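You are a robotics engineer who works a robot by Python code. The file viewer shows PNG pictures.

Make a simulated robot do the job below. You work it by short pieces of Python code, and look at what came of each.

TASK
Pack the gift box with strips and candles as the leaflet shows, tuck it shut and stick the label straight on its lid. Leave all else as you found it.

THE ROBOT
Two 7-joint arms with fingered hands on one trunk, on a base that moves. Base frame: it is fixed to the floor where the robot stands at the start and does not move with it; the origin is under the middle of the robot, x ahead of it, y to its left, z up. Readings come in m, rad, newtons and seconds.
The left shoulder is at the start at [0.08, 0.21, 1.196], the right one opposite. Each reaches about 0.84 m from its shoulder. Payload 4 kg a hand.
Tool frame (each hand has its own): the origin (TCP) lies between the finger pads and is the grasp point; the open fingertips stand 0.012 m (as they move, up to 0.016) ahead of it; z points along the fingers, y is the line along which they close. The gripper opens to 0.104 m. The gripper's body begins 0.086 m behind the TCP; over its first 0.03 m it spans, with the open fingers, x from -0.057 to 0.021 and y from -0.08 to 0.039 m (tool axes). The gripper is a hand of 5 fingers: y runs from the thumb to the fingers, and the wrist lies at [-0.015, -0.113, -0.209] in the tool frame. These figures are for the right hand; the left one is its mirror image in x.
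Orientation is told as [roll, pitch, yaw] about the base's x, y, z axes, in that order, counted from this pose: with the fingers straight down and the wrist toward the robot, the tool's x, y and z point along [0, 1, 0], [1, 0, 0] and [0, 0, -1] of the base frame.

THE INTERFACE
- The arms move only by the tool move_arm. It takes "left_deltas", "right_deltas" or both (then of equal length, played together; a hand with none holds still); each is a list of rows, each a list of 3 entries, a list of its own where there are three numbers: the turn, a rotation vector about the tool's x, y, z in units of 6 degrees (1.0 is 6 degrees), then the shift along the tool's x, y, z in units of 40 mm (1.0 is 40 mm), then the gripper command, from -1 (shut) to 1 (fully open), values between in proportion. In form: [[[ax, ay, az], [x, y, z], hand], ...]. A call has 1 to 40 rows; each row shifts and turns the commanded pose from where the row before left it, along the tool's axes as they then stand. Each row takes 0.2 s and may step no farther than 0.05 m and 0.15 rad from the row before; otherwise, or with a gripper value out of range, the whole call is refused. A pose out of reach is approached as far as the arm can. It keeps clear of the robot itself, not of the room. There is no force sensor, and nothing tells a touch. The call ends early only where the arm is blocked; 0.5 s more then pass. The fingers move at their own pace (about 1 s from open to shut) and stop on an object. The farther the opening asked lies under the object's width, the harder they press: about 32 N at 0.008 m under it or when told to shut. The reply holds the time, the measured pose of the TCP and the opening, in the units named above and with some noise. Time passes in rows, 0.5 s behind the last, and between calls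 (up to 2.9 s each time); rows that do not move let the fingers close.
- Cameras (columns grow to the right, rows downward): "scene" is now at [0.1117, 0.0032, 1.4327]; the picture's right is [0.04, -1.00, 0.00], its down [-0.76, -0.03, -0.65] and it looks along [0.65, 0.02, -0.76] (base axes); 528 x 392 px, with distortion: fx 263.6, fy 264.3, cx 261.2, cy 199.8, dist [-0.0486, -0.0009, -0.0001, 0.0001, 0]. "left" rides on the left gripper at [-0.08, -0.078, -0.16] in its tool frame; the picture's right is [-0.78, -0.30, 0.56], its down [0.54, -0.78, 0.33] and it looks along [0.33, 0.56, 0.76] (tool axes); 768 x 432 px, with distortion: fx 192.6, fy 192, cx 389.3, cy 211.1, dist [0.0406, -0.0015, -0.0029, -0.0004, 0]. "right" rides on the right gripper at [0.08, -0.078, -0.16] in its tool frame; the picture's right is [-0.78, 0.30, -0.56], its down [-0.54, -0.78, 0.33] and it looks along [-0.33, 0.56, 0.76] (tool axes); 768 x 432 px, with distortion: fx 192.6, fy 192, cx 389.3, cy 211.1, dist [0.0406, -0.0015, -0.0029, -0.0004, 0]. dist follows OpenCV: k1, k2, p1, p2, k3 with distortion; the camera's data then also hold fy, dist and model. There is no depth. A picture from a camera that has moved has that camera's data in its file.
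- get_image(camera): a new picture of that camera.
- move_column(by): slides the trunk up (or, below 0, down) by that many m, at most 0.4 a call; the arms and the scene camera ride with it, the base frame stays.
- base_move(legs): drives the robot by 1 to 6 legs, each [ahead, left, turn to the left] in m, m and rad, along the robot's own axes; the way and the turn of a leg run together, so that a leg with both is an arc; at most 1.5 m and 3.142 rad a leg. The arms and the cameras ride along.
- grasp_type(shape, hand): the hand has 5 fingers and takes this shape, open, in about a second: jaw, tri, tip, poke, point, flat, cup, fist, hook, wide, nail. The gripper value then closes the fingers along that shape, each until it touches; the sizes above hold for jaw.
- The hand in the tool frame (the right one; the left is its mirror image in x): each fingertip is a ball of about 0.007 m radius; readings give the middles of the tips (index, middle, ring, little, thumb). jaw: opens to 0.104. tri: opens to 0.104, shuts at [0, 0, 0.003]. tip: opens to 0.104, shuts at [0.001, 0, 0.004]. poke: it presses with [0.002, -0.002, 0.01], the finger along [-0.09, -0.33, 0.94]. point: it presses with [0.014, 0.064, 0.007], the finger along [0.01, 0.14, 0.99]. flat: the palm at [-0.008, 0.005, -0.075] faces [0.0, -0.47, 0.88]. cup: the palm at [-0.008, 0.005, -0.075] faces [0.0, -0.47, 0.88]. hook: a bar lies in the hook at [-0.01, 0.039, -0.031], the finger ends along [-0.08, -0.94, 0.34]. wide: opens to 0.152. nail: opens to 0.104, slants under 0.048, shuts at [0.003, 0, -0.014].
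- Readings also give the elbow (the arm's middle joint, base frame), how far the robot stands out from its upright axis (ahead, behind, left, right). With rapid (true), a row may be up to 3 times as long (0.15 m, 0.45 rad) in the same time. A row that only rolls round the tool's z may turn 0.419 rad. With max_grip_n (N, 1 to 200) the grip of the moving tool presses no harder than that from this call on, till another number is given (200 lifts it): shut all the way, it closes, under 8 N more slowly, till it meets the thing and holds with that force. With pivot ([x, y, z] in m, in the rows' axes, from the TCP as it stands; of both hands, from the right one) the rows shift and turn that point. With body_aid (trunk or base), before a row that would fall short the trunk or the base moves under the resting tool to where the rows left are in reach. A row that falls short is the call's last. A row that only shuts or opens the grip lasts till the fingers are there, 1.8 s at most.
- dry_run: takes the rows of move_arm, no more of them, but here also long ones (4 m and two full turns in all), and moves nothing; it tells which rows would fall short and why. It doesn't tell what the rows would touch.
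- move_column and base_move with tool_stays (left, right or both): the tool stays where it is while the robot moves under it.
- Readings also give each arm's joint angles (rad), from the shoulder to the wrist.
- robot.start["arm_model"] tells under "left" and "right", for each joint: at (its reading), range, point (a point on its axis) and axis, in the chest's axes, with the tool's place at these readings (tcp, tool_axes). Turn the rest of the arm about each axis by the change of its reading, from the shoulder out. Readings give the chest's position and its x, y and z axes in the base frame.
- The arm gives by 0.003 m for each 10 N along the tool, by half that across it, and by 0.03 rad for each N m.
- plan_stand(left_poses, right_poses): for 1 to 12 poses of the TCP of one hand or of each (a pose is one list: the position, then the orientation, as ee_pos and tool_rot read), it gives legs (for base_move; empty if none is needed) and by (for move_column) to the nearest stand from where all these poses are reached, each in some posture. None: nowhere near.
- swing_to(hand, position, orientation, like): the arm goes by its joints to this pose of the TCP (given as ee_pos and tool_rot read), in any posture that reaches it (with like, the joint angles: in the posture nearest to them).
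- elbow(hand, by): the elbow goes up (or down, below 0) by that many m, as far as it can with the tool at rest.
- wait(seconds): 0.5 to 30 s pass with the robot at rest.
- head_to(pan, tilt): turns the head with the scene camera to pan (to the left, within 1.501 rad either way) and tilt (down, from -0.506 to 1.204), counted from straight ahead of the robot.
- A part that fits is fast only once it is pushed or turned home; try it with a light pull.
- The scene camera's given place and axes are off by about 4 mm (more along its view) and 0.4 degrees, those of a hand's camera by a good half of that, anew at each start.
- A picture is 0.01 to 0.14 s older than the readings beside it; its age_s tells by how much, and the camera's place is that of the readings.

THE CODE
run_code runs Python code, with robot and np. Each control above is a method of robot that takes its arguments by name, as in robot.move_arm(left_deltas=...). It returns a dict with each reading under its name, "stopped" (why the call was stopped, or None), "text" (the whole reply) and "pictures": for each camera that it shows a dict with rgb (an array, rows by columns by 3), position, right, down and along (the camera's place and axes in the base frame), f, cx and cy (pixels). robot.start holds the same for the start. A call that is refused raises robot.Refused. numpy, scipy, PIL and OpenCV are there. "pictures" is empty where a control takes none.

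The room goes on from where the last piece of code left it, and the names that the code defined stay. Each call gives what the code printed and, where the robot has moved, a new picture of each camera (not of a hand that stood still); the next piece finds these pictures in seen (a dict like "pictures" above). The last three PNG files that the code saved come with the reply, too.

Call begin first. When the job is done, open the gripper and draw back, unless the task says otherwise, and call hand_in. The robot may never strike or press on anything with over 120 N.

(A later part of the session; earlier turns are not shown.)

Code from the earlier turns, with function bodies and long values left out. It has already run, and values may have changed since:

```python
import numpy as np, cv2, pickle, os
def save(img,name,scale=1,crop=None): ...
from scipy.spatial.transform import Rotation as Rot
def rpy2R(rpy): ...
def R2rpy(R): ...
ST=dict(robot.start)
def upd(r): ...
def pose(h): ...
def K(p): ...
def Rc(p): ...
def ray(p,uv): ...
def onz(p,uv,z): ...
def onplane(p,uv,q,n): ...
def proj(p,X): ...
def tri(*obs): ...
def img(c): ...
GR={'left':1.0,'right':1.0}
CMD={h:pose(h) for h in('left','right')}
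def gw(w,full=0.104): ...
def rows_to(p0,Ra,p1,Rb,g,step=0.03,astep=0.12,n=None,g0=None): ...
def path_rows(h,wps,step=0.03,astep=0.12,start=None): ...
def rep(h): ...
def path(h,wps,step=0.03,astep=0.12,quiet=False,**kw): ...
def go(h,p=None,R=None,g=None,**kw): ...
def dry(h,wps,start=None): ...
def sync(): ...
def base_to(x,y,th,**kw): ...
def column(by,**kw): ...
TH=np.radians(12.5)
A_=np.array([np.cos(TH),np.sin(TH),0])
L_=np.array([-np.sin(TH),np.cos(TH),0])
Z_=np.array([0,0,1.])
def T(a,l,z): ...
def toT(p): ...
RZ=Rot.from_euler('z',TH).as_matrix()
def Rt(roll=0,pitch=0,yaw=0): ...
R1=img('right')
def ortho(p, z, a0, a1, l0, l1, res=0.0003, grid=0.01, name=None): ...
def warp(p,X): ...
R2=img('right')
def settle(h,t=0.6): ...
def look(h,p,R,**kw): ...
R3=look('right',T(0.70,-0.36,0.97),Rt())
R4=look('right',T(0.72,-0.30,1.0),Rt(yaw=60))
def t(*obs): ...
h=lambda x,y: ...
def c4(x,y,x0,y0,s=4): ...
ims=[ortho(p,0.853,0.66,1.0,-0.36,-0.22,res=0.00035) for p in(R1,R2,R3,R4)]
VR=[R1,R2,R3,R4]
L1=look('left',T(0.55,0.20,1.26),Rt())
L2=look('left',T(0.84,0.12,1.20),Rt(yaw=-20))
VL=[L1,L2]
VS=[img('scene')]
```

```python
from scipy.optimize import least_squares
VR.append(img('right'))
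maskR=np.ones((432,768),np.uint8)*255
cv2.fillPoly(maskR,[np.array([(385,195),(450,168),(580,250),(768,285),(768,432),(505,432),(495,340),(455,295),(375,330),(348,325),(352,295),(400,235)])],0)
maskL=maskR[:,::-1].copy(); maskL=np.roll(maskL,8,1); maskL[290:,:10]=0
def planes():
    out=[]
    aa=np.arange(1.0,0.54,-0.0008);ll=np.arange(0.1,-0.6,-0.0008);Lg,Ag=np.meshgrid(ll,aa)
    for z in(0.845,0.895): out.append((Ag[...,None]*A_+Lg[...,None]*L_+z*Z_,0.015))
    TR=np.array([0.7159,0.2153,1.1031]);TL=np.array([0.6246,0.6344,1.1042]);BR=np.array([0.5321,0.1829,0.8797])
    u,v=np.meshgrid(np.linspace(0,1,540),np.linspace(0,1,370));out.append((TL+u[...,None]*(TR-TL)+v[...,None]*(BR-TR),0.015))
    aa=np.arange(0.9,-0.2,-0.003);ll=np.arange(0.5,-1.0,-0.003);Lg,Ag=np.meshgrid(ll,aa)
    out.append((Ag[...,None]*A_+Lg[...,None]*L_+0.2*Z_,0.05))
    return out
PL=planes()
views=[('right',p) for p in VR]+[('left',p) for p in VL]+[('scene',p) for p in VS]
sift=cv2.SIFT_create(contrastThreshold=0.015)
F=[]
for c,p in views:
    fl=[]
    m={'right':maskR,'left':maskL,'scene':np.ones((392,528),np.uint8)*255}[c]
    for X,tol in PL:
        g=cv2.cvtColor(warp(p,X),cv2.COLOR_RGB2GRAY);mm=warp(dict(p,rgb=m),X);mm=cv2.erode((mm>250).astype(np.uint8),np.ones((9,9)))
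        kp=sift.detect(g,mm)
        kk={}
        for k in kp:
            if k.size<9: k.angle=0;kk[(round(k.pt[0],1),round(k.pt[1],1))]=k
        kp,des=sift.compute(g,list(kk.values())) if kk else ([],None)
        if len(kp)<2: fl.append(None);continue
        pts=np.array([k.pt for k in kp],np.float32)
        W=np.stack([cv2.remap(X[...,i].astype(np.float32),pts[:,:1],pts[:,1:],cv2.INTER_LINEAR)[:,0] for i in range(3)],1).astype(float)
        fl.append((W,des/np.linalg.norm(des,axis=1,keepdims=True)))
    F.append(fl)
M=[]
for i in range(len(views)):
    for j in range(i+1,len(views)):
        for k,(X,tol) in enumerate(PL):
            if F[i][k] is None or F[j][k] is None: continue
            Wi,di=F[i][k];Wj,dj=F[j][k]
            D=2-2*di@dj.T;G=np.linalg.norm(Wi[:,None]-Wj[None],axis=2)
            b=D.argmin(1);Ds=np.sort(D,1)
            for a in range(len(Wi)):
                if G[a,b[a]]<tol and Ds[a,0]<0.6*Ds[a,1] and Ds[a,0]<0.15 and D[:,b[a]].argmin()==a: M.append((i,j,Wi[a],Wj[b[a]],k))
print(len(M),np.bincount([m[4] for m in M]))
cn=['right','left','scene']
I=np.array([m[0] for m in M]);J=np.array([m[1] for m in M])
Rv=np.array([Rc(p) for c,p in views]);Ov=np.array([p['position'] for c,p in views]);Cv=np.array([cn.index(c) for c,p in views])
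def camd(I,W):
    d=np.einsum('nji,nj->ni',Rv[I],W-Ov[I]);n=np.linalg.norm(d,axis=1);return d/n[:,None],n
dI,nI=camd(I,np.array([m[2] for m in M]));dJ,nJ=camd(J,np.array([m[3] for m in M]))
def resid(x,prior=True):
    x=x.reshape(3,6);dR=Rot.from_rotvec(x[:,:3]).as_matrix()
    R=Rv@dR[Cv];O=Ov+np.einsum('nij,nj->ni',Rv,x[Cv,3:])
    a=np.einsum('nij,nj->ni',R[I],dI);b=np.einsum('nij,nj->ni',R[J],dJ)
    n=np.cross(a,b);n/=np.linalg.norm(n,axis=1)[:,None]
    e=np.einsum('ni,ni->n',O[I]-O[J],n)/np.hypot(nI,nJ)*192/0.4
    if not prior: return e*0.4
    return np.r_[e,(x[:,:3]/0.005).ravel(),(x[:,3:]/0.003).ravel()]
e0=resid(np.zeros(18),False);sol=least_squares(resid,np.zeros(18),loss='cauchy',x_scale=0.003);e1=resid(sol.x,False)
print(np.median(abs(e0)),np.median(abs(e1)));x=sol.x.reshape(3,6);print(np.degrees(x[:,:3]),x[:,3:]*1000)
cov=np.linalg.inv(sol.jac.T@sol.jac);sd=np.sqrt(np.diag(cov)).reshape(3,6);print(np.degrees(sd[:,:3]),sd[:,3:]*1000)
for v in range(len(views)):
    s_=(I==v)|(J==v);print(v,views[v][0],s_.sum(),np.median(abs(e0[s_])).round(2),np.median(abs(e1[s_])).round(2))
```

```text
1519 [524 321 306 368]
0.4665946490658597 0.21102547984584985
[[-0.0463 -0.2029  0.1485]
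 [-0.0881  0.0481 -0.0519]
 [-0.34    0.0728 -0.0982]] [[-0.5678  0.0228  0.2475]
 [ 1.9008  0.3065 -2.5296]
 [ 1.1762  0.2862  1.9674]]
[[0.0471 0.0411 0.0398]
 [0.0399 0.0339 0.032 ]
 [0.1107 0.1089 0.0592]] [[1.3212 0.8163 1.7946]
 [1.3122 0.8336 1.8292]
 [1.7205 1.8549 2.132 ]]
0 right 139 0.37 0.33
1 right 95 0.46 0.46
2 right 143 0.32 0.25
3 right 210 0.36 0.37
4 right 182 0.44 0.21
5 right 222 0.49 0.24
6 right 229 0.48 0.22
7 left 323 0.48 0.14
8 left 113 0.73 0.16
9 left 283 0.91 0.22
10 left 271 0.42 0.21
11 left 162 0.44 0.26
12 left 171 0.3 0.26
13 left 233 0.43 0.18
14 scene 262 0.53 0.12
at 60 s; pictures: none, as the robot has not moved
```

```python
CAL={c:sol.x.reshape(3,6)[i].copy() for i,c in enumerate(cn)}
def cal(p,c):
    if 'raw' in p: p=p['raw']
    R=Rc(p);x=CAL[c];R2_=R@Rot.from_rotvec(x[:3]).as_matrix()
    q=dict(p);q['raw']=p;q['cam']=c;q['position']=np.array(p['position'])+R@x[3:];q['right'],q['down'],q['along']=R2_.T;return q
def img(c):
    return cal(robot.get_image(camera=c)['pictures'][c],c)
VR=[cal(p,'right') for p in VR];VL=[cal(p,'left') for p in VL];VS=[cal(p,'scene') for p in VS]
R1,R2,R3,R4=VR[:4]
print('slot1 end',t((R1,c4(285,390,150,150)),(R2,c4(595,586,70,130)),(R3,h(608,400)),(R4,h(708,488))))
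print('slot2 end',t((R1,c4(522,149,150,150)),(R2,c4(924,218,70,130)),(R3,h(697,290))))
print('tray FL',t((R2,c4(25,950,70,130)),(R3,h(477,477)),(R4,h(606,453))))
ims=[ortho(p,0.905,0.59,0.80,-0.17,0.03,res=0.0004) for p in(VL[1],VL[2],VL[3],VL[4],VR[3],VS[0])]
save(np.vstack([np.hstack(ims[:3]),np.hstack(ims[3:])]),'a.png')
ims=[ortho(p,0.843,0.59,0.80,-0.17,0.03,res=0.0004) for p in(VL[1],VL[2],VL[3],VL[4],VR[3],VS[0])]
save(np.vstack([np.hstack(ims[:3]),np.hstack(ims[3:])]),'b.png')
```

```text
slot1 end (array([ 0.7481, -0.2703,  0.8623]), [0.0006, 0.0007, 0.0001, 0.0003])
slot2 end (array([ 0.8847, -0.2757,  0.8616]), [0.0012, 0.0016, 0.0007])
tray FL (array([ 0.6705, -0.2398,  0.8563]), [0.0009, 0.0003, 0.001])
at 60 s; pictures: a.png, b.png
```

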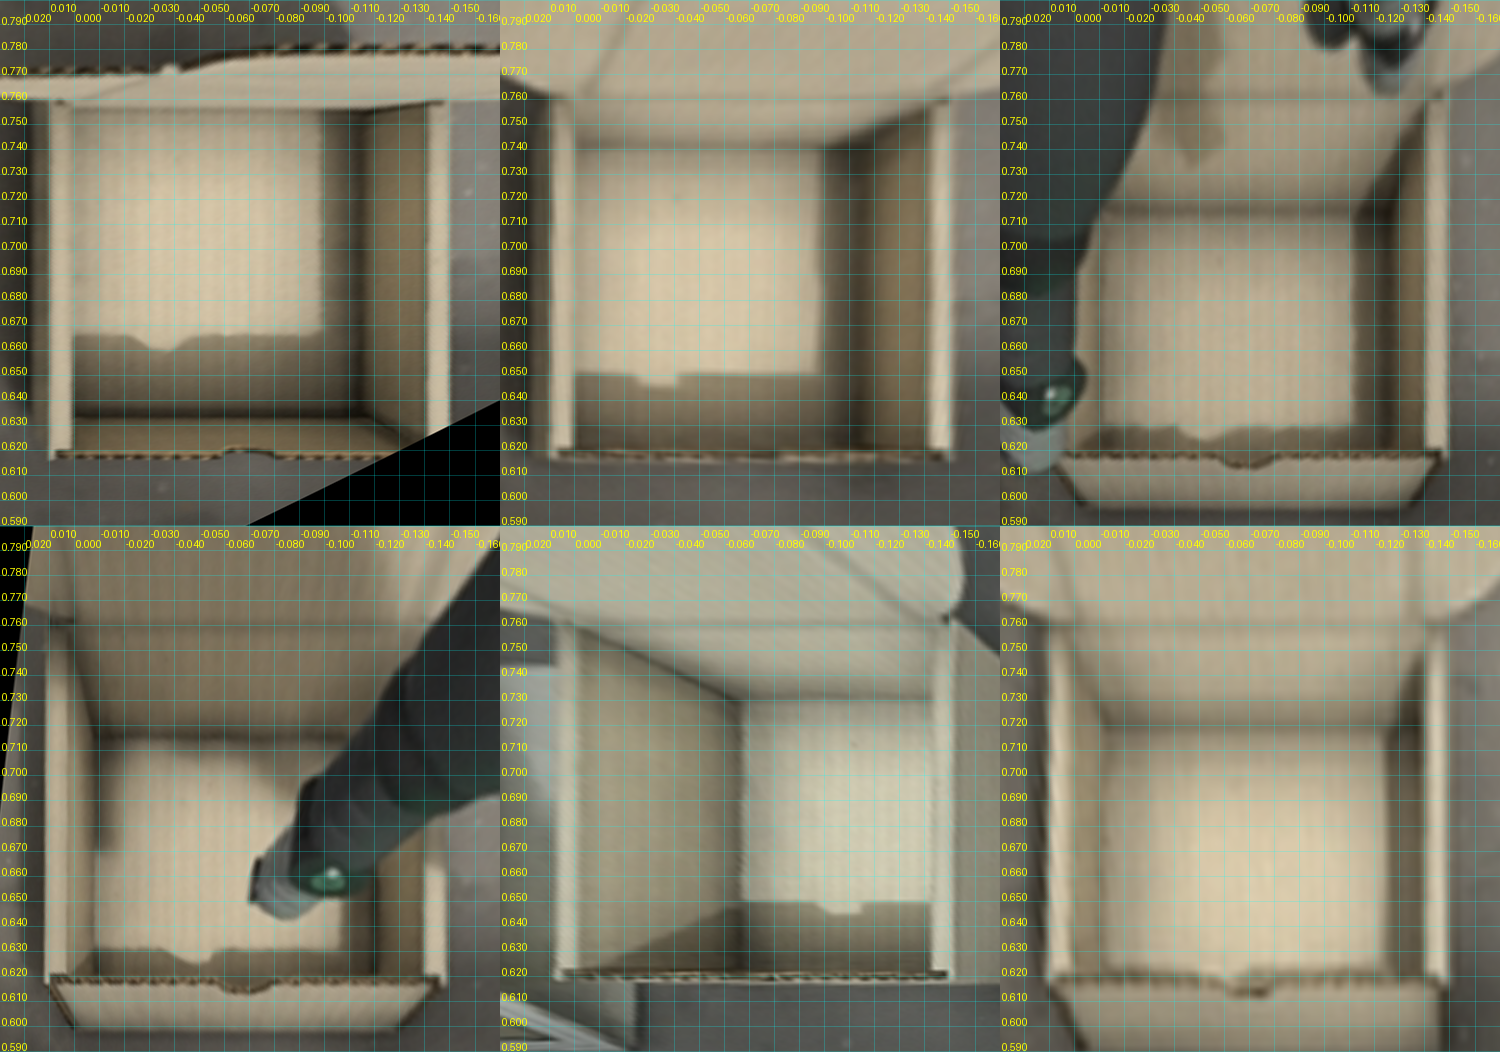

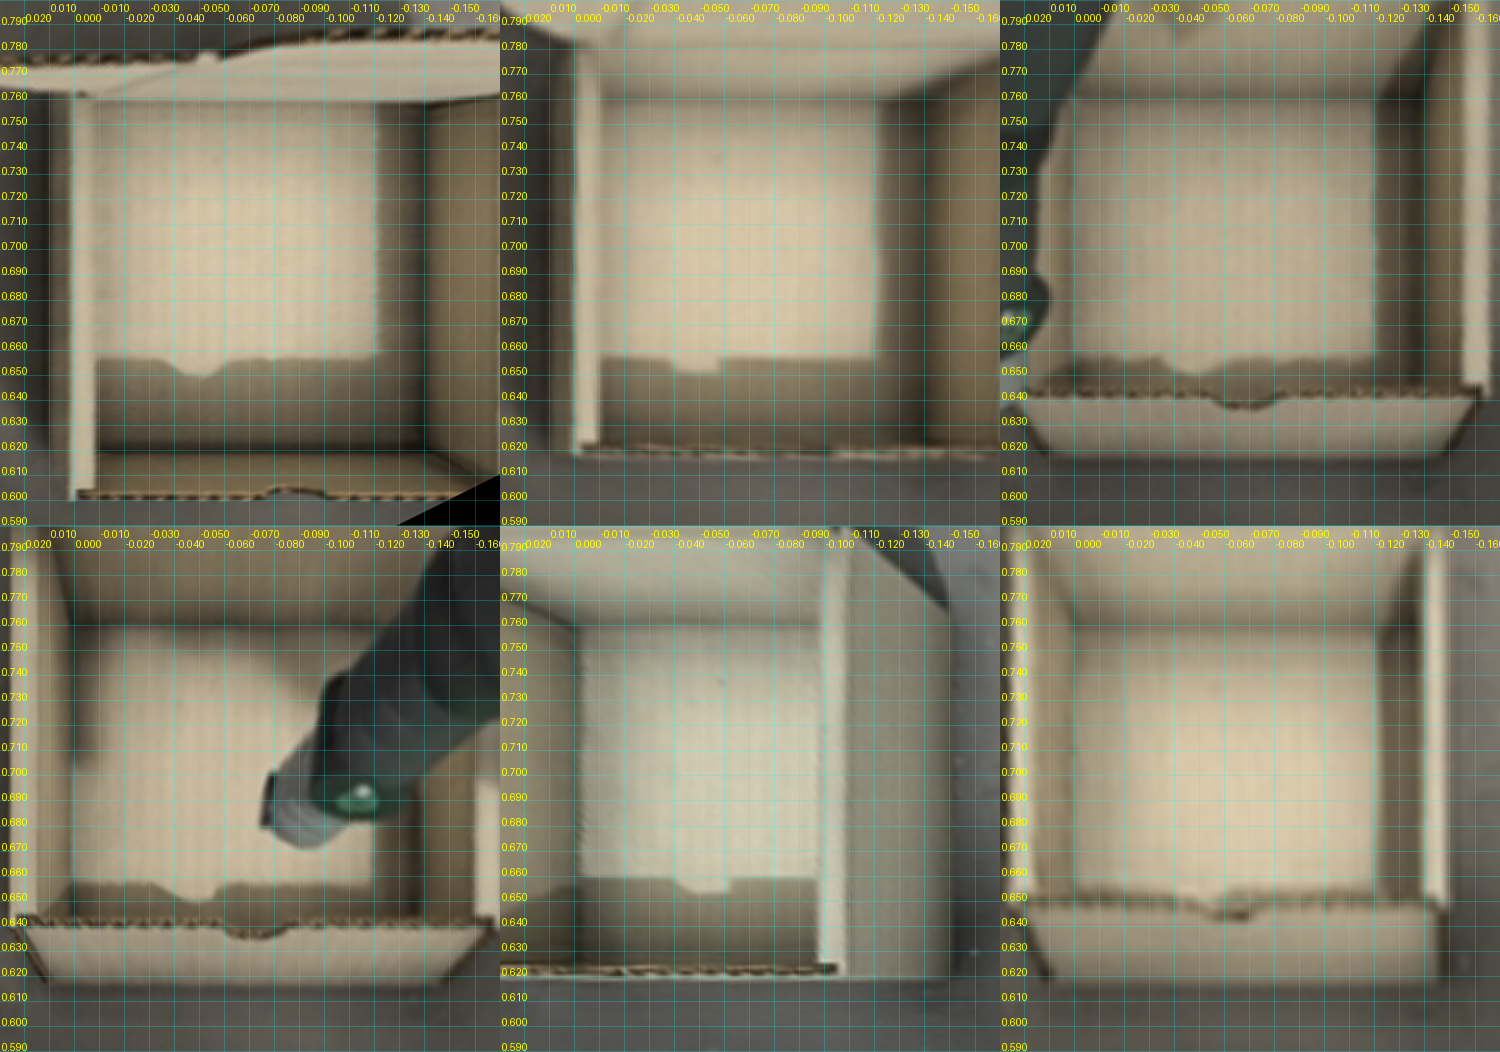

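```python
def shape(hd,s):
    r=upd(robot.grasp_type(shape=s,hand=hd));GR[hd]=1.0;return r
def grip(hd,g,n=1,**kw):
    r=upd(robot.move_arm(**{hd+'_deltas':[[[0,0,0],[0,0,0],float(g)]]*n},**kw));GR[hd]=g;return r
def tips(hd): return np.array(ST[hd+'_fingertips'])
go('left',T(0.50,0.02,1.12),Rt(yaw=-60))
go('right',T(0.56,-0.20,1.10),Rt(yaw=0))
ims=[]
for s_ in('tri','tip','nail'):
    shape('right',s_)
    for g in(1,0.2,-0.2,-0.7,-1):
        grip('right',g,2);print(s_,g,ST['right_gripper_width'],(tips('right')*1000).round(1).tolist())
        if g in(-0.2,-1): ims.append(np.hstack([img('right')['rgb'][150:350,300:520],img('left')['rgb'][40:240,330:550]]))
save(np.vstack([np.hstack(ims[0:2]),np.hstack(ims[2:4]),np.hstack(ims[4:6])]),'a.png',1.8)
```

```text
left pos [0.4838 0.1278 1.1212] err mm [-0.   0.1  1.2] rot err deg [-0.2 -0.3 -0.2] w 0.1036 t 62.8
right pos [ 0.5891 -0.0758  1.0975] err mm [-0.9 -1.7 -2.5] rot err deg [-0.  -0.2 -0. ] w 0.1036 t 65.6
tri 1 0.1018 [[8.2, 58.1, 3.4], [-8.9, 58.9, 4.0], [-24.9, -7.5, -53.5], [-36.0, -7.7, -62.0], [0.7, -59.9, 1.7]]
tri 0.2 0.0615 [[9.9, 38.1, 4.1], [-9.0, 37.8, 3.7], [-24.7, -7.0, -55.8], [-37.4, -7.6, -61.5], [-0.8, -39.7, 3.4]]
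tri -0.2 0.0406 [[8.4, 26.9, 3.8], [-9.7, 27.1, 2.8], [-24.7, -7.0, -55.8], [-36.5, -8.0, -62.4], [0.3, -28.4, 3.1]]
tri -0.7 0.0132 [[7.9, 14.2, 4.0], [-8.6, 14.7, 4.7], [-24.7, -7.0, -55.8], [-37.2, -8.3, -62.6], [-0.5, -14.9, 2.9]]
tri -1 0.0001 [[10.3, 1.3, 3.4], [-9.0, 2.1, 2.3], [-25.3, -6.4, -58.0], [-36.1, -8.2, -64.8], [0.1, 0.4, -0.2]]
tip 1 0.1019 [[0.7, 58.0, 2.9], [-9.5, -3.7, -47.4], [-24.6, -6.8, -55.2], [-36.9, -8.7, -60.6], [0.5, -60.1, 1.7]]
tip 0.2 0.0629 [[-0.2, 39.3, 4.0], [-9.5, -3.7, -47.4], [-24.6, -6.8, -55.2], [-36.9, -8.7, -60.6], [-0.2, -38.9, 3.3]]
tip -0.2 0.0378 [[0.1, 26.5, 4.3], [-9.5, -3.7, -47.4], [-25.5, -7.1, -56.0], [-37.4, -7.5, -62.5], [0.0, -29.3, 2.2]]
tip -0.7 0.0142 [[1.9, 13.2, 3.3], [-9.5, -3.7, -47.4], [-24.9, -7.2, -55.0], [-35.4, -8.4, -61.2], [-0.4, -16.3, 3.3]]
tip -1 0.0 [[2.2, 4.3, 4.2], [-9.2, -4.7, -51.4], [-25.6, -7.7, -58.6], [-36.3, -8.5, -64.5], [-4.1, -1.7, 1.9]]
nail 1 0.0976 [[-0.3, 58.8, 2.2], [-9.1, -4.0, -48.1], [-23.7, -8.0, -55.8], [-35.9, -9.1, -62.2], [0.1, -58.4, 1.9]]
nail 0.2 0.0621 [[0.3, 38.3, -2.9], [-8.0, -3.6, -46.9], [-24.8, -7.6, -55.4], [-36.0, -7.8, -61.3], [-0.2, -38.6, -3.6]]
nail -0.2 0.0418 [[0.6, 27.7, -14.2], [-9.2, -3.0, -46.4], [-25.0, -7.4, -55.0], [-37.2, -7.3, -62.0], [1.1, -28.6, -14.9]]
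nail -0.7 0.015 [[2.6, 14.6, -13.8], [-9.6, -4.1, -46.5], [-25.0, -7.4, -55.0], [-36.4, -8.8, -62.2], [3.0, -15.4, -15.7]]
nail -1 0.0 [[3.7, 3.7, -13.9], [-8.6, -3.7, -49.0], [-25.0, -6.1, -57.2], [-37.6, -8.5, -63.2], [2.0, -5.4, -16.0]]
at 87 s; pictures: scene, right, left, a.png
```

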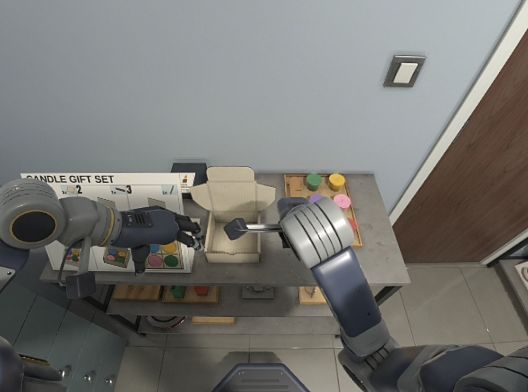

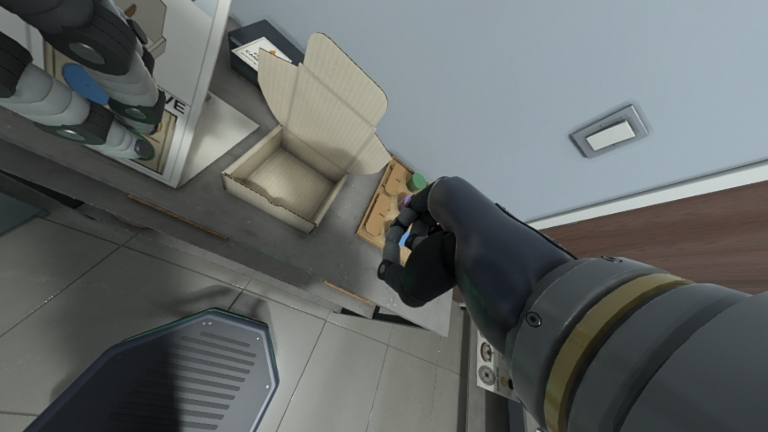

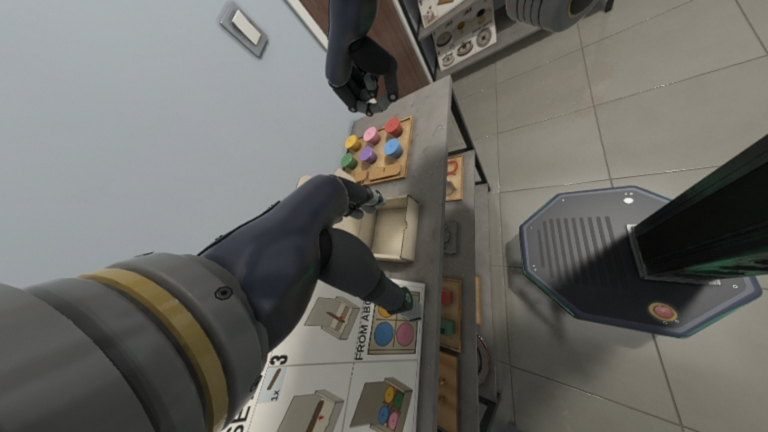

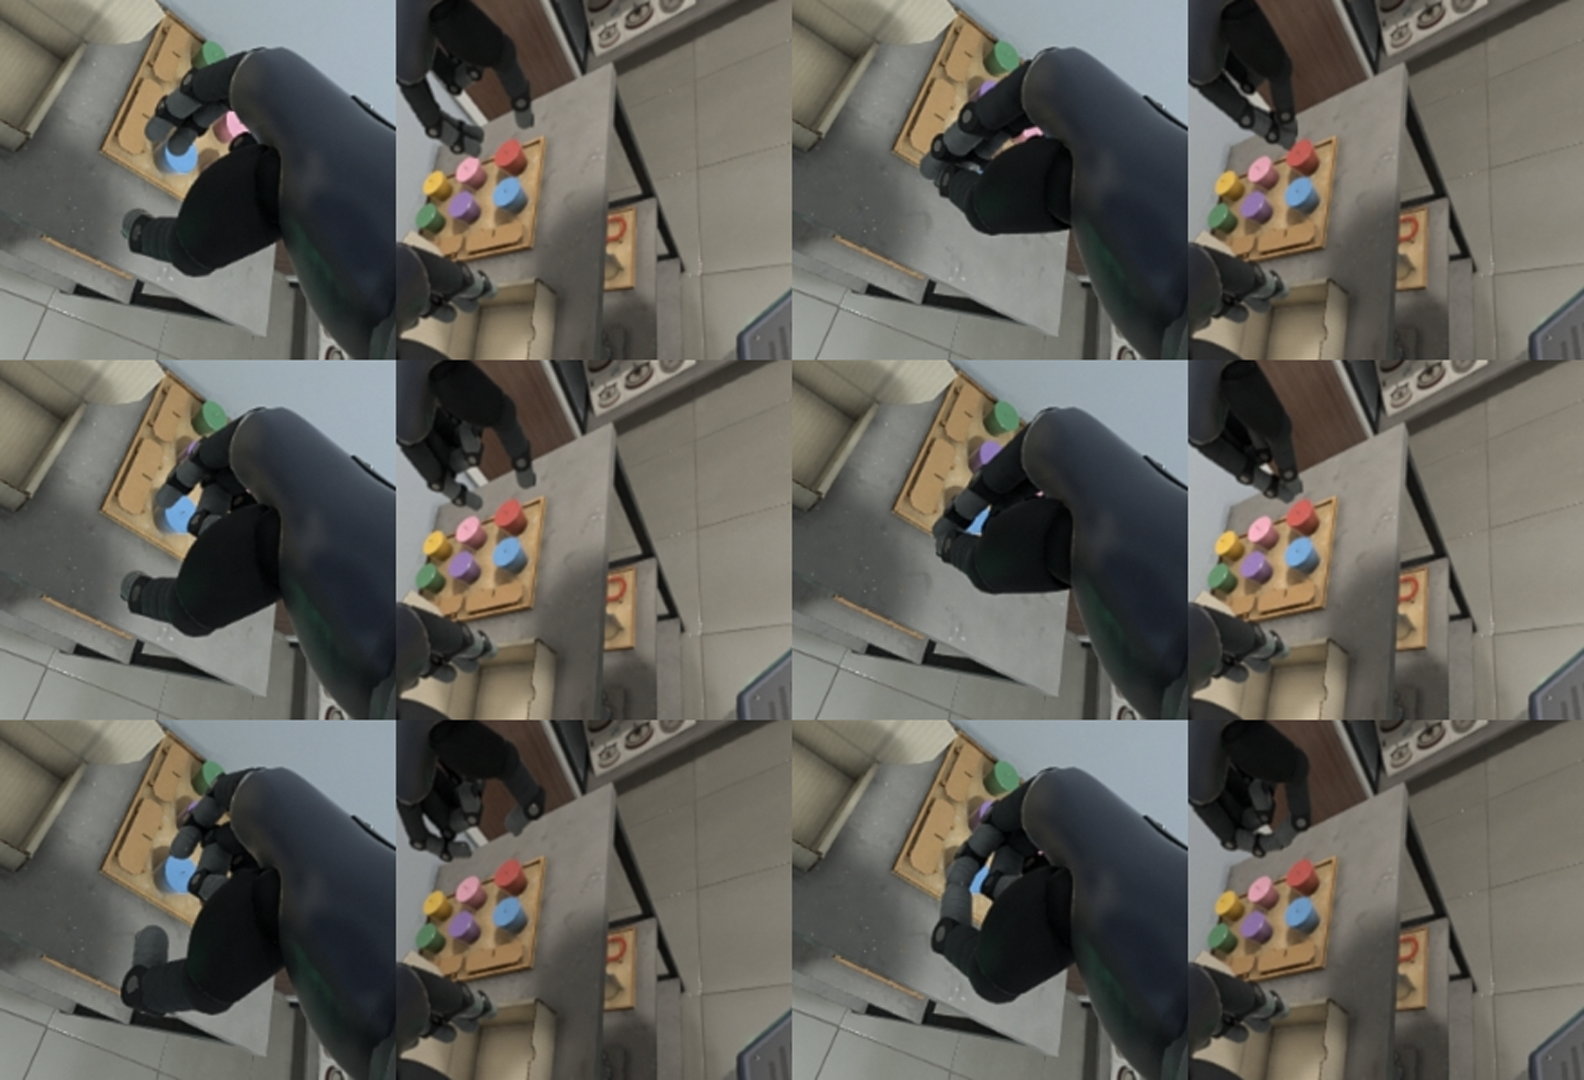

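```python
shape('right','tri');shape('left','tri')
go('left',T(0.45,0.12,1.25),Rt(yaw=-30))
go('right',T(0.58,-0.32,1.15),Rt(yaw=45))
q=T(0.245,-0.15,0);base_to(q[0],q[1],TH)
column(-0.06)
print(toT(pose('right')[0]),toT(pose('left')[0]))
def rpyl(p,R): return list(map(float,p))+list(map(float,R2rpy(R)))
for nm,p_,R_ in[('s1',T(0.77,-0.27,0.86),Rt(yaw=90)),('s2',T(0.86,-0.275,0.86),Rt(yaw=90)),('box0',T(0.69,-0.07,0.875),Rt()),('box90',T(0.69,-0.07,0.875),Rt(yaw=90)),('yellow',T(0.92,-0.42,0.88),Rt(yaw=45))]:
    print(nm);dry('right',[(p_+Z_*0.15,R_),(p_,R_)])
```

```text
left pos [0.4121 0.2158 1.251 ] err mm [-1.3  1.2  1. ] rot err deg [-0.1 -0.4 -0.3] w 0.1021 t 91.0
right pos [ 0.6337 -0.1864  1.1475] err mm [-1.8  0.5 -2.5] rot err deg [ 0.1 -0.   0. ] w 0.0977 t 93.0
[0.2721, -0.0933, 0.22]
[0.273, -0.0911, 1.2834]
[ 0.6525 -0.3157  1.0883] [0.5238 0.1232 1.1899]
s1
9 every row is in reach
right fingertips at the last pose, as now bent (base frame): [[0.79, -0.044, 0.857], [0.807, -0.039, 0.856], [0.837, -0.1, 0.916], [0.849, -0.098, 0.922], [0.824, -0.156, 0.858]]
s2
9 every row is in reach
right fingertips at the last pose, as now bent (base frame): [[0.879, -0.029, 0.857], [0.896, -0.025, 0.856], [0.926, -0.085, 0.916], [0.938, -0.084, 0.922], [0.913, -0.142, 0.858]]
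box0
9 every row is in reach
right fingertips at the last pose, as now bent (base frame): [[0.745, 0.101, 0.871], [0.75, 0.084, 0.871], [0.689, 0.054, 0.93], [0.69, 0.042, 0.936], [0.633, 0.067, 0.872]]
box90
9 every row is in reach
right fingertips at the last pose, as now bent (base frame): [[0.669, 0.134, 0.871], [0.685, 0.139, 0.87], [0.716, 0.078, 0.93], [0.728, 0.08, 0.936], [0.703, 0.022, 0.872]]
yellow
9 every row is in reach
right fingertips at the last pose, as now bent (base frame): [[1.014, -0.159, 0.877], [1.029, -0.167, 0.876], [1.008, -0.232, 0.936], [1.017, -0.239, 0.942], [0.959, -0.262, 0.878]]
at 96 s; pictures: scene, right, left
```

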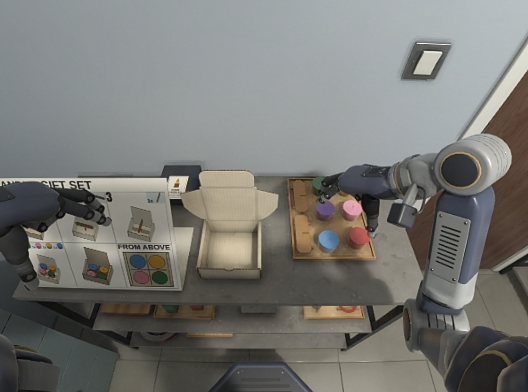

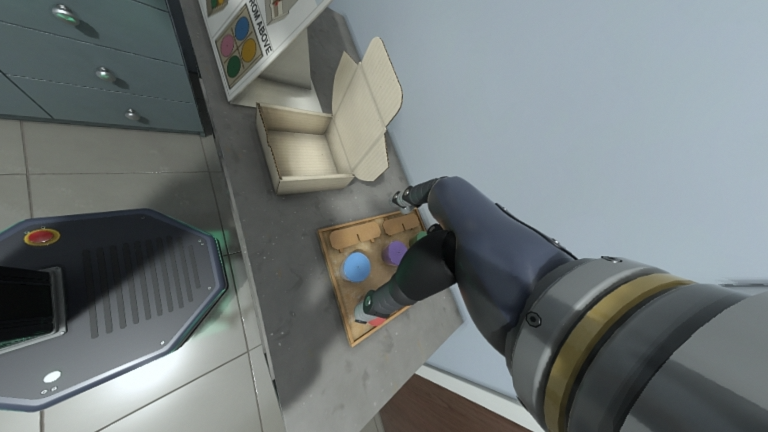

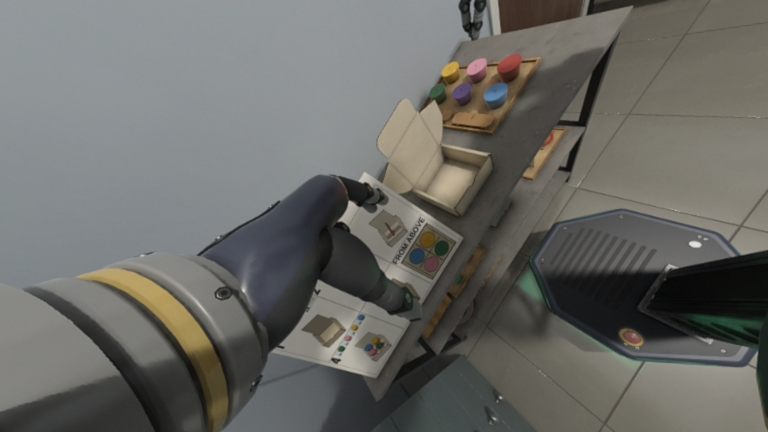

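```python
def corr(hd,tol=0.0004,n=3,rot=True):
    # bring the measured pose onto the wanted one
    pw,Rw=CMD[hd]
    for i in range(n):
        upd(robot.wait(seconds=0.5));p,R=pose(hd)
        e=pw-p;er=Rot.from_matrix(R.T@Rw).as_rotvec()
        if np.linalg.norm(e)<tol and np.linalg.norm(er)<0.004: break
        upd(robot.move_arm(**{hd+'_deltas':[[((er if rot else 0*er)/np.radians(6)).tolist(),(R.T@e/0.04).tolist(),float(GR[hd])]]}))
    rep(hd)
go('right',T(0.70,-0.30,1.0),Rt(yaw=90),gw(0.056));corr('right');V1=img('right')
go('right',T(0.766,-0.271,0.93),Rt(yaw=90));corr('right');V2=img('right')
print(tips('right'))
ims=[ortho(p,0.862,0.66,0.98,-0.36,-0.22,res=0.00035) for p in(R2,R3,V1,V2)]
save(np.hstack(ims),'a.png')
```

```text
right pos [ 0.7488 -0.1446  0.9996] err mm [ 0.5 -3.2 -0.4] rot err deg [-0.2  0.  -0.2] w 0.055 t 97.9
right pos [ 0.7487 -0.1415  1.0008] err mm [ 0.4 -0.1  0.8] rot err deg [ 0.2  0.2 -0.3] w 0.055 t 101.0
right pos [ 0.8056 -0.099   0.9291] err mm [-0.9 -0.2 -0.9] rot err deg [-0.1  0.3  0. ] w 0.0549 t 102.3
right pos [ 0.8047 -0.0994  0.9307] err mm [-1.8 -0.6  0.7] rot err deg [-0.1 -0.1 -0.1] w 0.0549 t 105.3
[[ 0.0073  0.0351  0.0045]
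 [-0.0086  0.0352  0.004 ]
 [-0.0247 -0.0063 -0.0553]
 [-0.0356 -0.0087 -0.0618]
 [-0.0001 -0.0357  0.0037]]
at 105 s; pictures: scene, right, a.png
```

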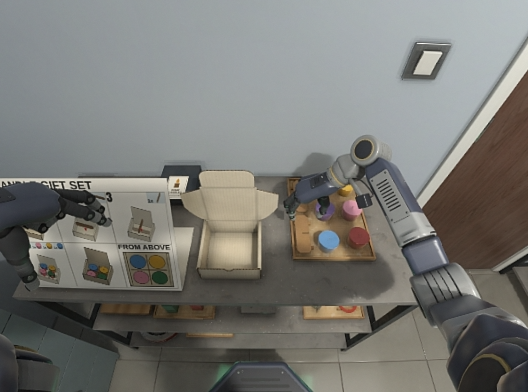

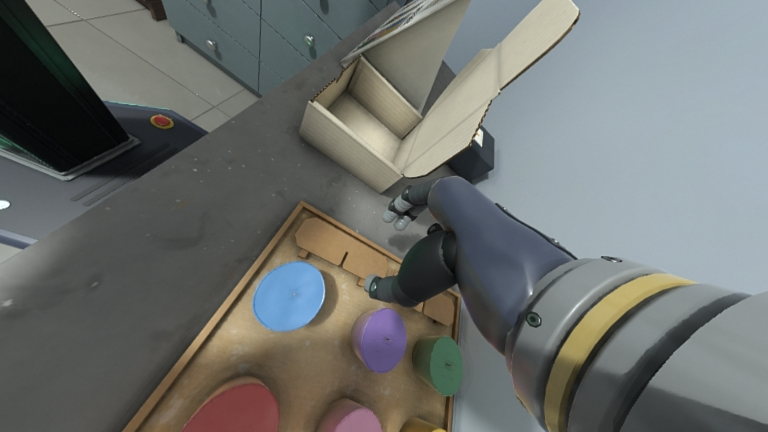

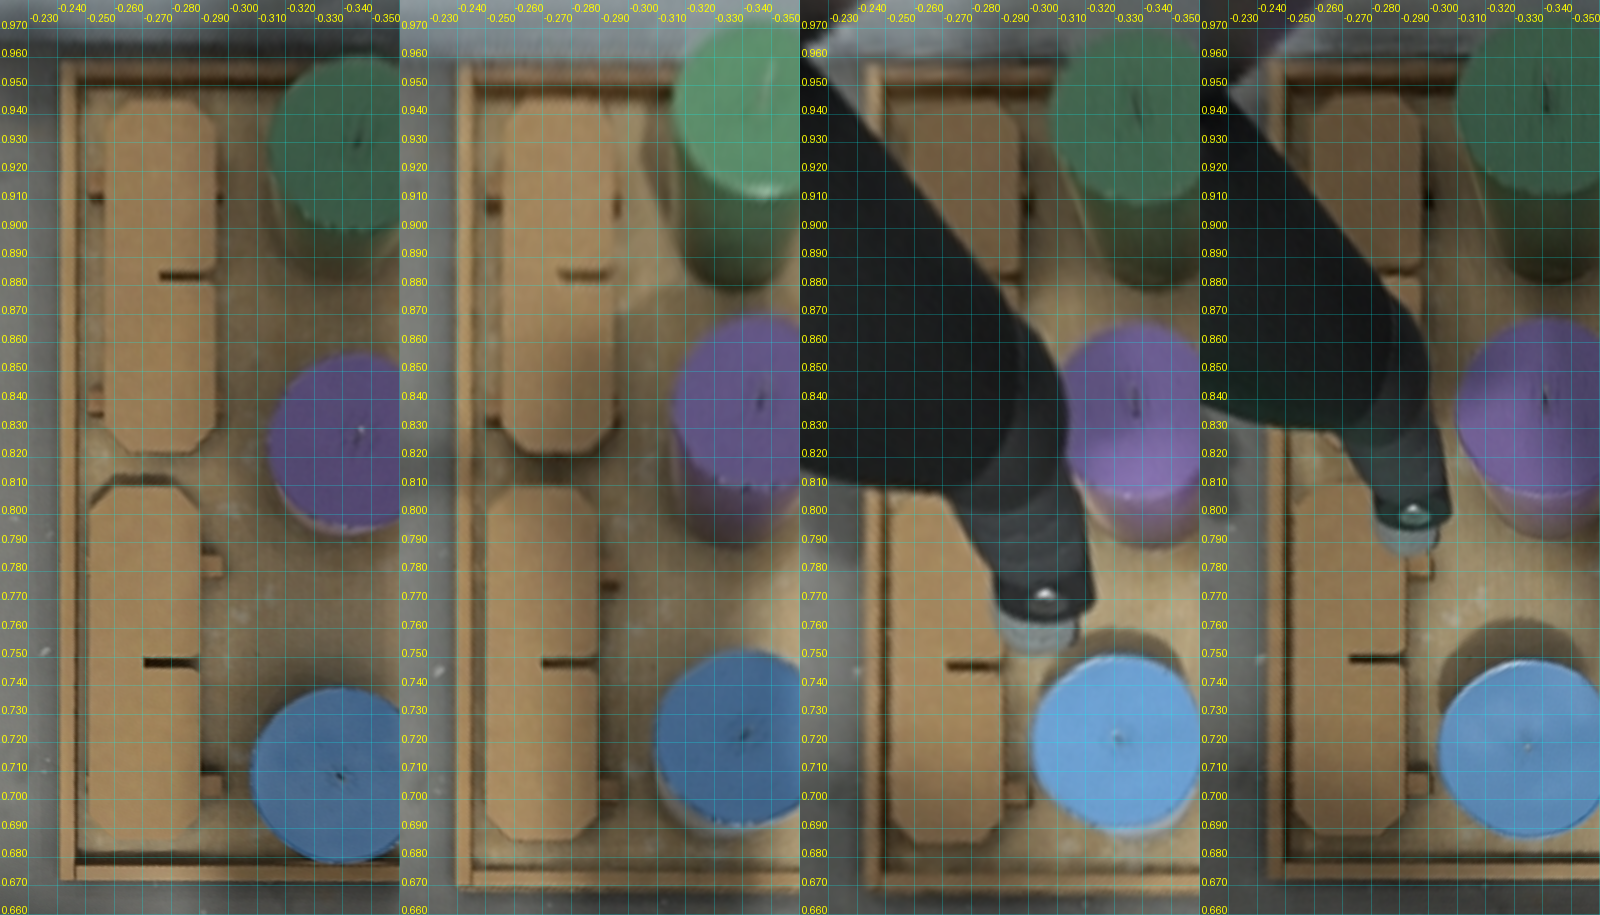

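```python
def stepT(hd,d,n=1):
    p,R=CMD[hd]
    return upd(robot.move_arm(**{hd+'_deltas':[[[0,0,0],(R.T@T(*d)/n/0.04).tolist(),float(GR[hd])]]*n}))
def pr(tag):
    p,R=pose('right');print(tag,(toT(p-CMD['right'][0])*1000).round(1),np.degrees(Rot.from_matrix(R@CMD['right'][1].T).as_rotvec()).round(2),ST['right_joint angles'],ST['chest position'])
pr('start')
for i in range(3): stepT('right',(0,0,0));pr('zero')
for i in range(4): stepT('right',(0.001,0,0));pr('a+1')
upd(robot.wait(seconds=1));pr('wait')
for i in range(4): stepT('right',(-0.001,0,0));pr('a-1')
for i in range(3): stepT('right',(0,0.001,0));pr('l+1')
for i in range(3): stepT('right',(0,-0.001,0));pr('l-1')
for i in range(3): stepT('right',(0,0,0.001));pr('z+1')
for i in range(3): stepT('right',(0,0,-0.001));pr('z-1')
```

```text
start [-1.9 -0.2  0.7] [-0.14 -0.15 -0.11] [0.497, 0.796, -0.81, 1.187, 1.173, -1.571, -1.25] [0.2715, -0.0914, 1.2843]
zero [-1.8 -0.2  0.4] [-0.14 -0.15 -0.11] [0.497, 0.796, -0.81, 1.185, 1.173, -1.571, -1.251] [0.2717, -0.0914, 1.2843]
zero [-1.8 -0.1  0.5] [-0.14 -0.15 -0.11] [0.497, 0.796, -0.81, 1.185, 1.173, -1.571, -1.251] [0.2716, -0.0914, 1.2843]
zero [-1.7 -0.2  0.5] [-0.14 -0.15 -0.11] [0.497, 0.796, -0.81, 1.185, 1.173, -1.571, -1.251] [0.2716, -0.0914, 1.2843]
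a+1 [-1.   0.1  0.1] [-0.14 -0.15 -0.11] [0.496, 0.799, -0.808, 1.18, 1.175, -1.571, -1.253] [0.2716, -0.0914, 1.2843]
a+1 [-0.   0.8  0.7] [-0.14 -0.15 -0.11] [0.49, 0.803, -0.808, 1.176, 1.176, -1.569, -1.253] [0.2717, -0.0914, 1.2843]
a+1 [2.3 1.  1.2] [-0.14 -0.15 -0.11] [0.489, 0.805, -0.806, 1.169, 1.176, -1.567, -1.257] [0.2716, -0.0914, 1.2843]
a+1 [ 2.2  0.6 -0.4] [-0.14 -0.15 -0.11] [0.485, 0.808, -0.805, 1.164, 1.178, -1.567, -1.257] [0.2716, -0.0914, 1.2843]
wait [ 2.1  0.6 -0.6] [-0.14 -0.15 -0.11] [0.485, 0.808, -0.805, 1.164, 1.178, -1.567, -1.257] [0.2717, -0.0914, 1.2843]
a-1 [1.2 0.4 0.8] [-0.14 -0.15 -0.11] [0.489, 0.806, -0.805, 1.169, 1.176, -1.569, -1.255] [0.2717, -0.0914, 1.2843]
a-1 [ 1.1 -0.5 -1.3] [-0.14 -0.15 -0.11] [0.492, 0.801, -0.806, 1.175, 1.175, -1.569, -1.255] [0.2717, -0.0914, 1.2843]
a-1 [-1.5 -0.2 -0.2] [-0.14 -0.15 -0.11] [0.494, 0.799, -0.806, 1.18, 1.175, -1.571, -1.253] [0.2716, -0.0914, 1.2843]
a-1 [-0.5  0.3  0.7] [-0.14 -0.15 -0.11] [0.497, 0.796, -0.808, 1.185, 1.173, -1.573, -1.251] [0.2716, -0.0914, 1.2843]
l+1 [-1.1  1.8  0.3] [-0.14 -0.15 -0.11] [0.494, 0.796, -0.808, 1.185, 1.171, -1.571, -1.25] [0.2717, -0.0914, 1.2843]
l+1 [-2.5  3.1  1.4] [-0.14 -0.15 -0.11] [0.492, 0.796, -0.808, 1.185, 1.171, -1.571, -1.248] [0.2716, -0.0914, 1.2843]
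l+1 [-2.3  3.6  0.1] [-0.14 -0.15 -0.11] [0.489, 0.796, -0.808, 1.185, 1.171, -1.569, -1.246] [0.2716, -0.0914, 1.2843]
l-1 [-2.2  3.8  0.3] [-0.14 -0.15 -0.11] [0.489, 0.796, -0.808, 1.185, 1.171, -1.569, -1.244] [0.2716, -0.0914, 1.2843]
l-1 [-2.7  1.  -1.3] [-0.14 -0.15 -0.11] [0.494, 0.792, -0.808, 1.189, 1.171, -1.571, -1.248] [0.2716, -0.0914, 1.2843]
l-1 [-2.3 -0.1  0.1] [-0.26 -0.17 -0.11] [0.51, 0.808, -0.838, 1.187, 1.194, -1.56, -1.244] [0.2719, -0.0912, 1.2846]
z+1 [-2.5  0.4  0.5] [-0.14 -0.15 -0.11] [0.508, 0.808, -0.836, 1.187, 1.194, -1.562, -1.243] [0.2719, -0.0911, 1.2847]
z+1 [-1.4  0.6  2.1] [-0.14 -0.15 -0.11] [0.508, 0.808, -0.836, 1.189, 1.194, -1.562, -1.241] [0.2718, -0.0911, 1.2847]
z+1 [-2.  -0.4  3.2] [-0.14 -0.15 -0.11] [0.508, 0.812, -0.834, 1.19, 1.196, -1.566, -1.239] [0.2718, -0.0911, 1.2847]
z-1 [-1.9  0.3  0.9] [-0.14 -0.15 -0.11] [0.51, 0.808, -0.836, 1.19, 1.194, -1.564, -1.241] [0.2718, -0.0911, 1.2847]
z-1 [-2.9  0.2  0.3] [-0.14 -0.15 -0.11] [0.508, 0.806, -0.836, 1.187, 1.192, -1.562, -1.244] [0.2718, -0.0911, 1.2847]
z-1 [-1.1  0.7  1.2] [-0.14 -0.15 -0.11] [0.508, 0.806, -0.836, 1.187, 1.192, -1.56, -1.244] [0.2718, -0.0911, 1.2847]
at 119 s; pictures: scene
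```

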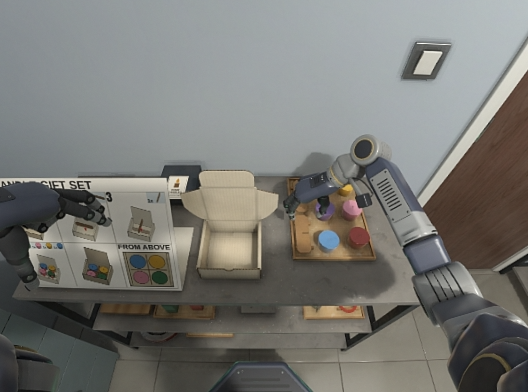

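```python
def bel(hd,k=0.4,kr=0.4):
    p,R=pose(hd);pc,Rm=CMD[hd]
    CMD[hd]=(pc+k*(p-pc),Rm@Rot.from_rotvec(kr*Rot.from_matrix(Rm.T@R).as_rotvec()).as_matrix())
def rep(h):
    p,R=pose(h);pc,Rcm=CMD[h]
    print(h,'T',toT(p),'err mm',(toT(p-pc)*1000).round(1),'rot err',np.degrees(RZ.T@Rot.from_matrix(R@Rcm.T).as_rotvec()).round(1),'w',ST[h+'_gripper_width'],'t',ST['clock'])
def mv(hd,p=None,R=None,g=None,free=True,**kw):
    r=path(hd,[(p,R,g)],quiet=True,**kw);upd(robot.wait(seconds=0.5));rep(hd)
    if free and not r.get('stopped'): bel(hd)
    return r
def tipsT(hd):
    p,R=pose(hd);return np.array([toT(p+R@t_) for t_ in tips(hd)])
CMD['right']=(CMD['right'][0]+T(-0.0017,0.0002,0.0003),CMD['right'][1]);bel('right',0,1)
mv('right',T(0.766,-0.272,0.90),Rt(yaw=90),gw(0.049))
mv('right',T(0.766,-0.272,0.875),Rt(yaw=90),step=0.01)
a=img('right')
mv('right',T(0.766,-0.272,0.8665),Rt(yaw=90),step=0.004,free=False)
print(tipsT('right'))
b=img('right')
save(np.hstack([a['rgb'][150:350,270:470],b['rgb'][150:350,270:470]]),'a.png',4)
```

```text
right T [ 0.7656 -0.2722  0.9007] err mm [-0.4 -0.2  0.7] rot err [-0.1 -0.1  0.4] w 0.0468 t 120.3
right T [ 0.7656 -0.2728  0.8743] err mm [-0.4 -0.8 -0.7] rot err [-0.1 -0.1  0.4] w 0.0468 t 121.7
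right T [ 0.767  -0.2717  0.866 ] err mm [ 1.   0.3 -0.5] rot err [-0.2  0.  -0.1] w 0.0468 t 123.2
[[ 0.7583 -0.2406  0.8623]
 [ 0.7765 -0.2415  0.8618]
 [ 0.7917 -0.2779  0.9213]
 [ 0.8025 -0.2803  0.9278]
 [ 0.7666 -0.3034  0.8629]]
at 123 s; pictures: scene, right, a.png
```

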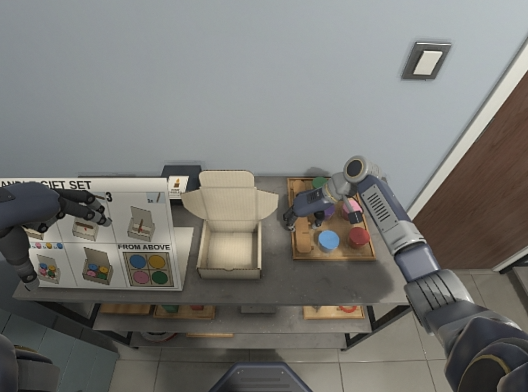

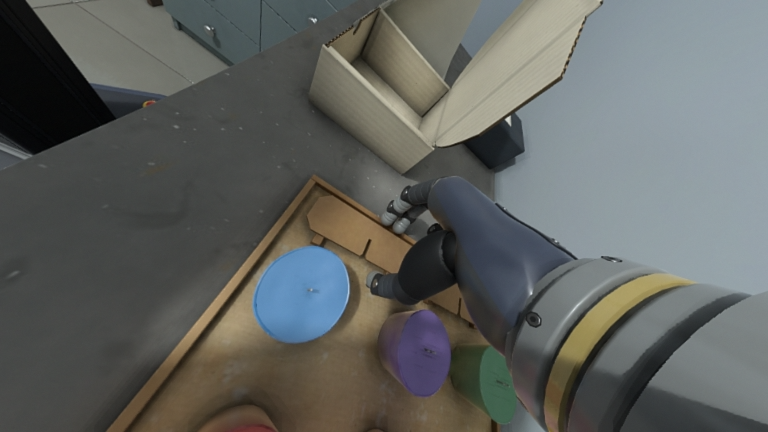

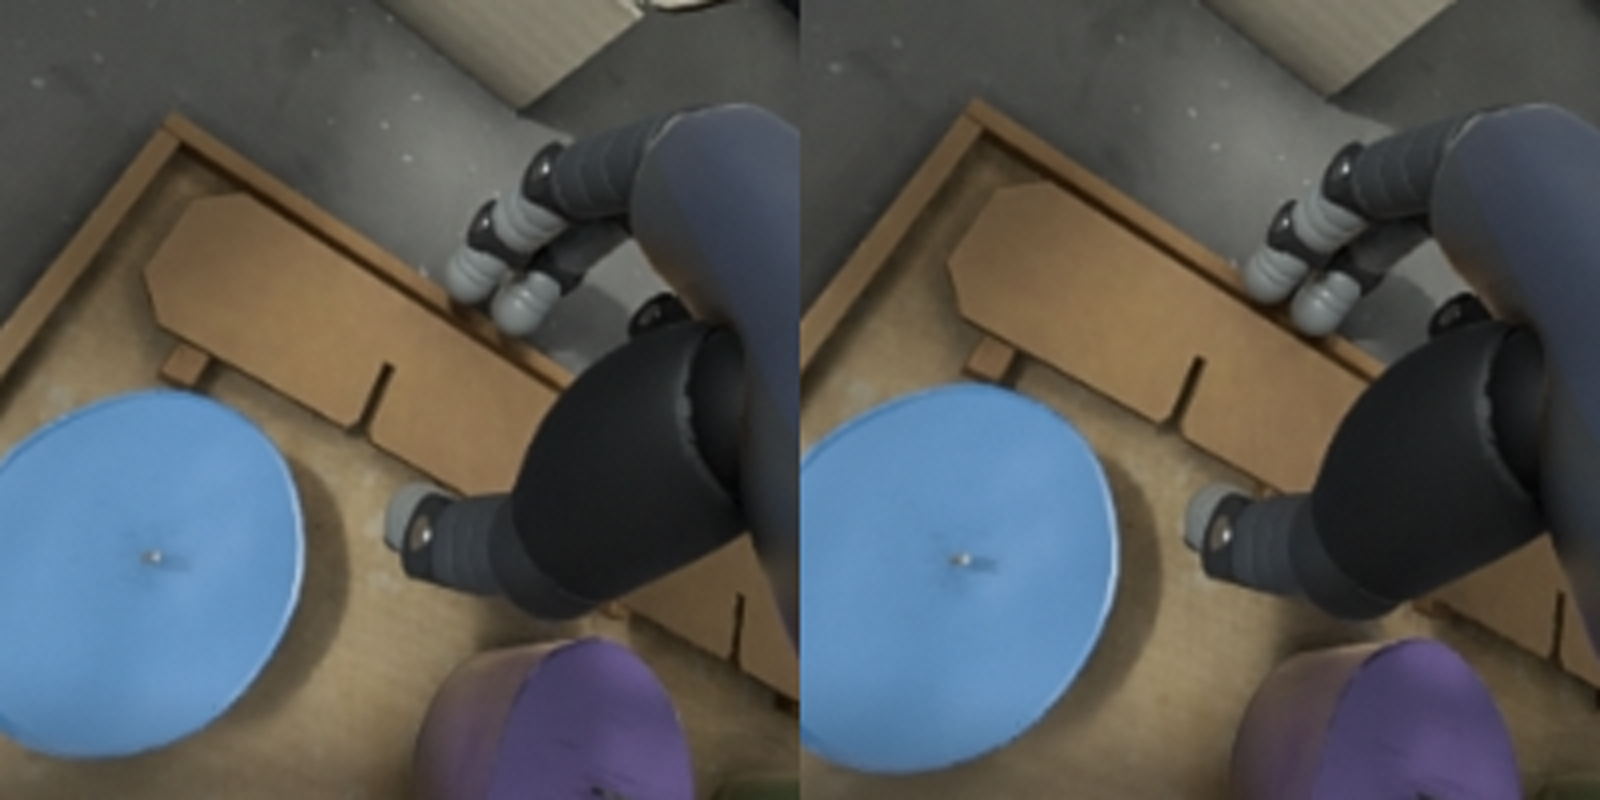

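```python
def mark(p,pts,crop,scale,col=(255,0,0),r=2):
    x0,y0,x1,y1=crop
    im=cv2.resize(p['rgb'][y0:y1,x0:x1],None,fx=scale,fy=scale,interpolation=cv2.INTER_CUBIC).copy()
    if len(pts):
        for u,v in proj(p,pts): cv2.circle(im,(int(round((u-x0+0.5)*scale-0.5)),int(round((v-y0+0.5)*scale-0.5))),r,col,-1)
    return im
def tipsW(hd):
    p,R=pose(hd);return p+tips(hd)@R.T
mv('right',T(0.766,-0.272,0.865),free=False);print(tipsT('right')[[0,1,4]])
grip('right',-1,2,max_grip_n=6);rep('right');print(tipsT('right')[[0,1,4]])
a=img('right');A1=mark(a,tipsW('right')[[0,1,4]],(270,150,470,350),4)
mv('right',T(0.766,-0.272,0.885),step=0.005);print(tips('right')[[0,1,4]])
b=img('right');A2=mark(b,tipsW('right')[[0,1,4]],(270,150,470,350),4)
save(np.hstack([A1,A2]),'a.png')
```

```text
right T [ 0.7656 -0.2712  0.8643] err mm [-0.4  0.8 -0.7] rot err [-0.1  0.  -0.1] w 0.0471 t 124.1
[[ 0.757  -0.2401  0.8607]
 [ 0.7752 -0.241   0.8602]
 [ 0.7653 -0.3028  0.8611]]
right T [ 0.7666 -0.2707  0.8661] err mm [0.6 1.3 1.1] rot err [-0.2 -0.1 -0.1] w 0.0311 t 125.4
[[ 0.7574 -0.249   0.8621]
 [ 0.7757 -0.2479  0.8633]
 [ 0.7668 -0.2905  0.8653]]
right T [ 0.7661 -0.2716  0.8853] err mm [0.1 0.4 0.3] rot err [-0.2  0.  -0.1] w 0.027 t 127.2
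[[ 0.0089  0.0202  0.004 ]
 [-0.0077  0.023   0.0043]
 [ 0.0004 -0.0175  0.0015]]
at 127 s; pictures: scene, right, a.png
```

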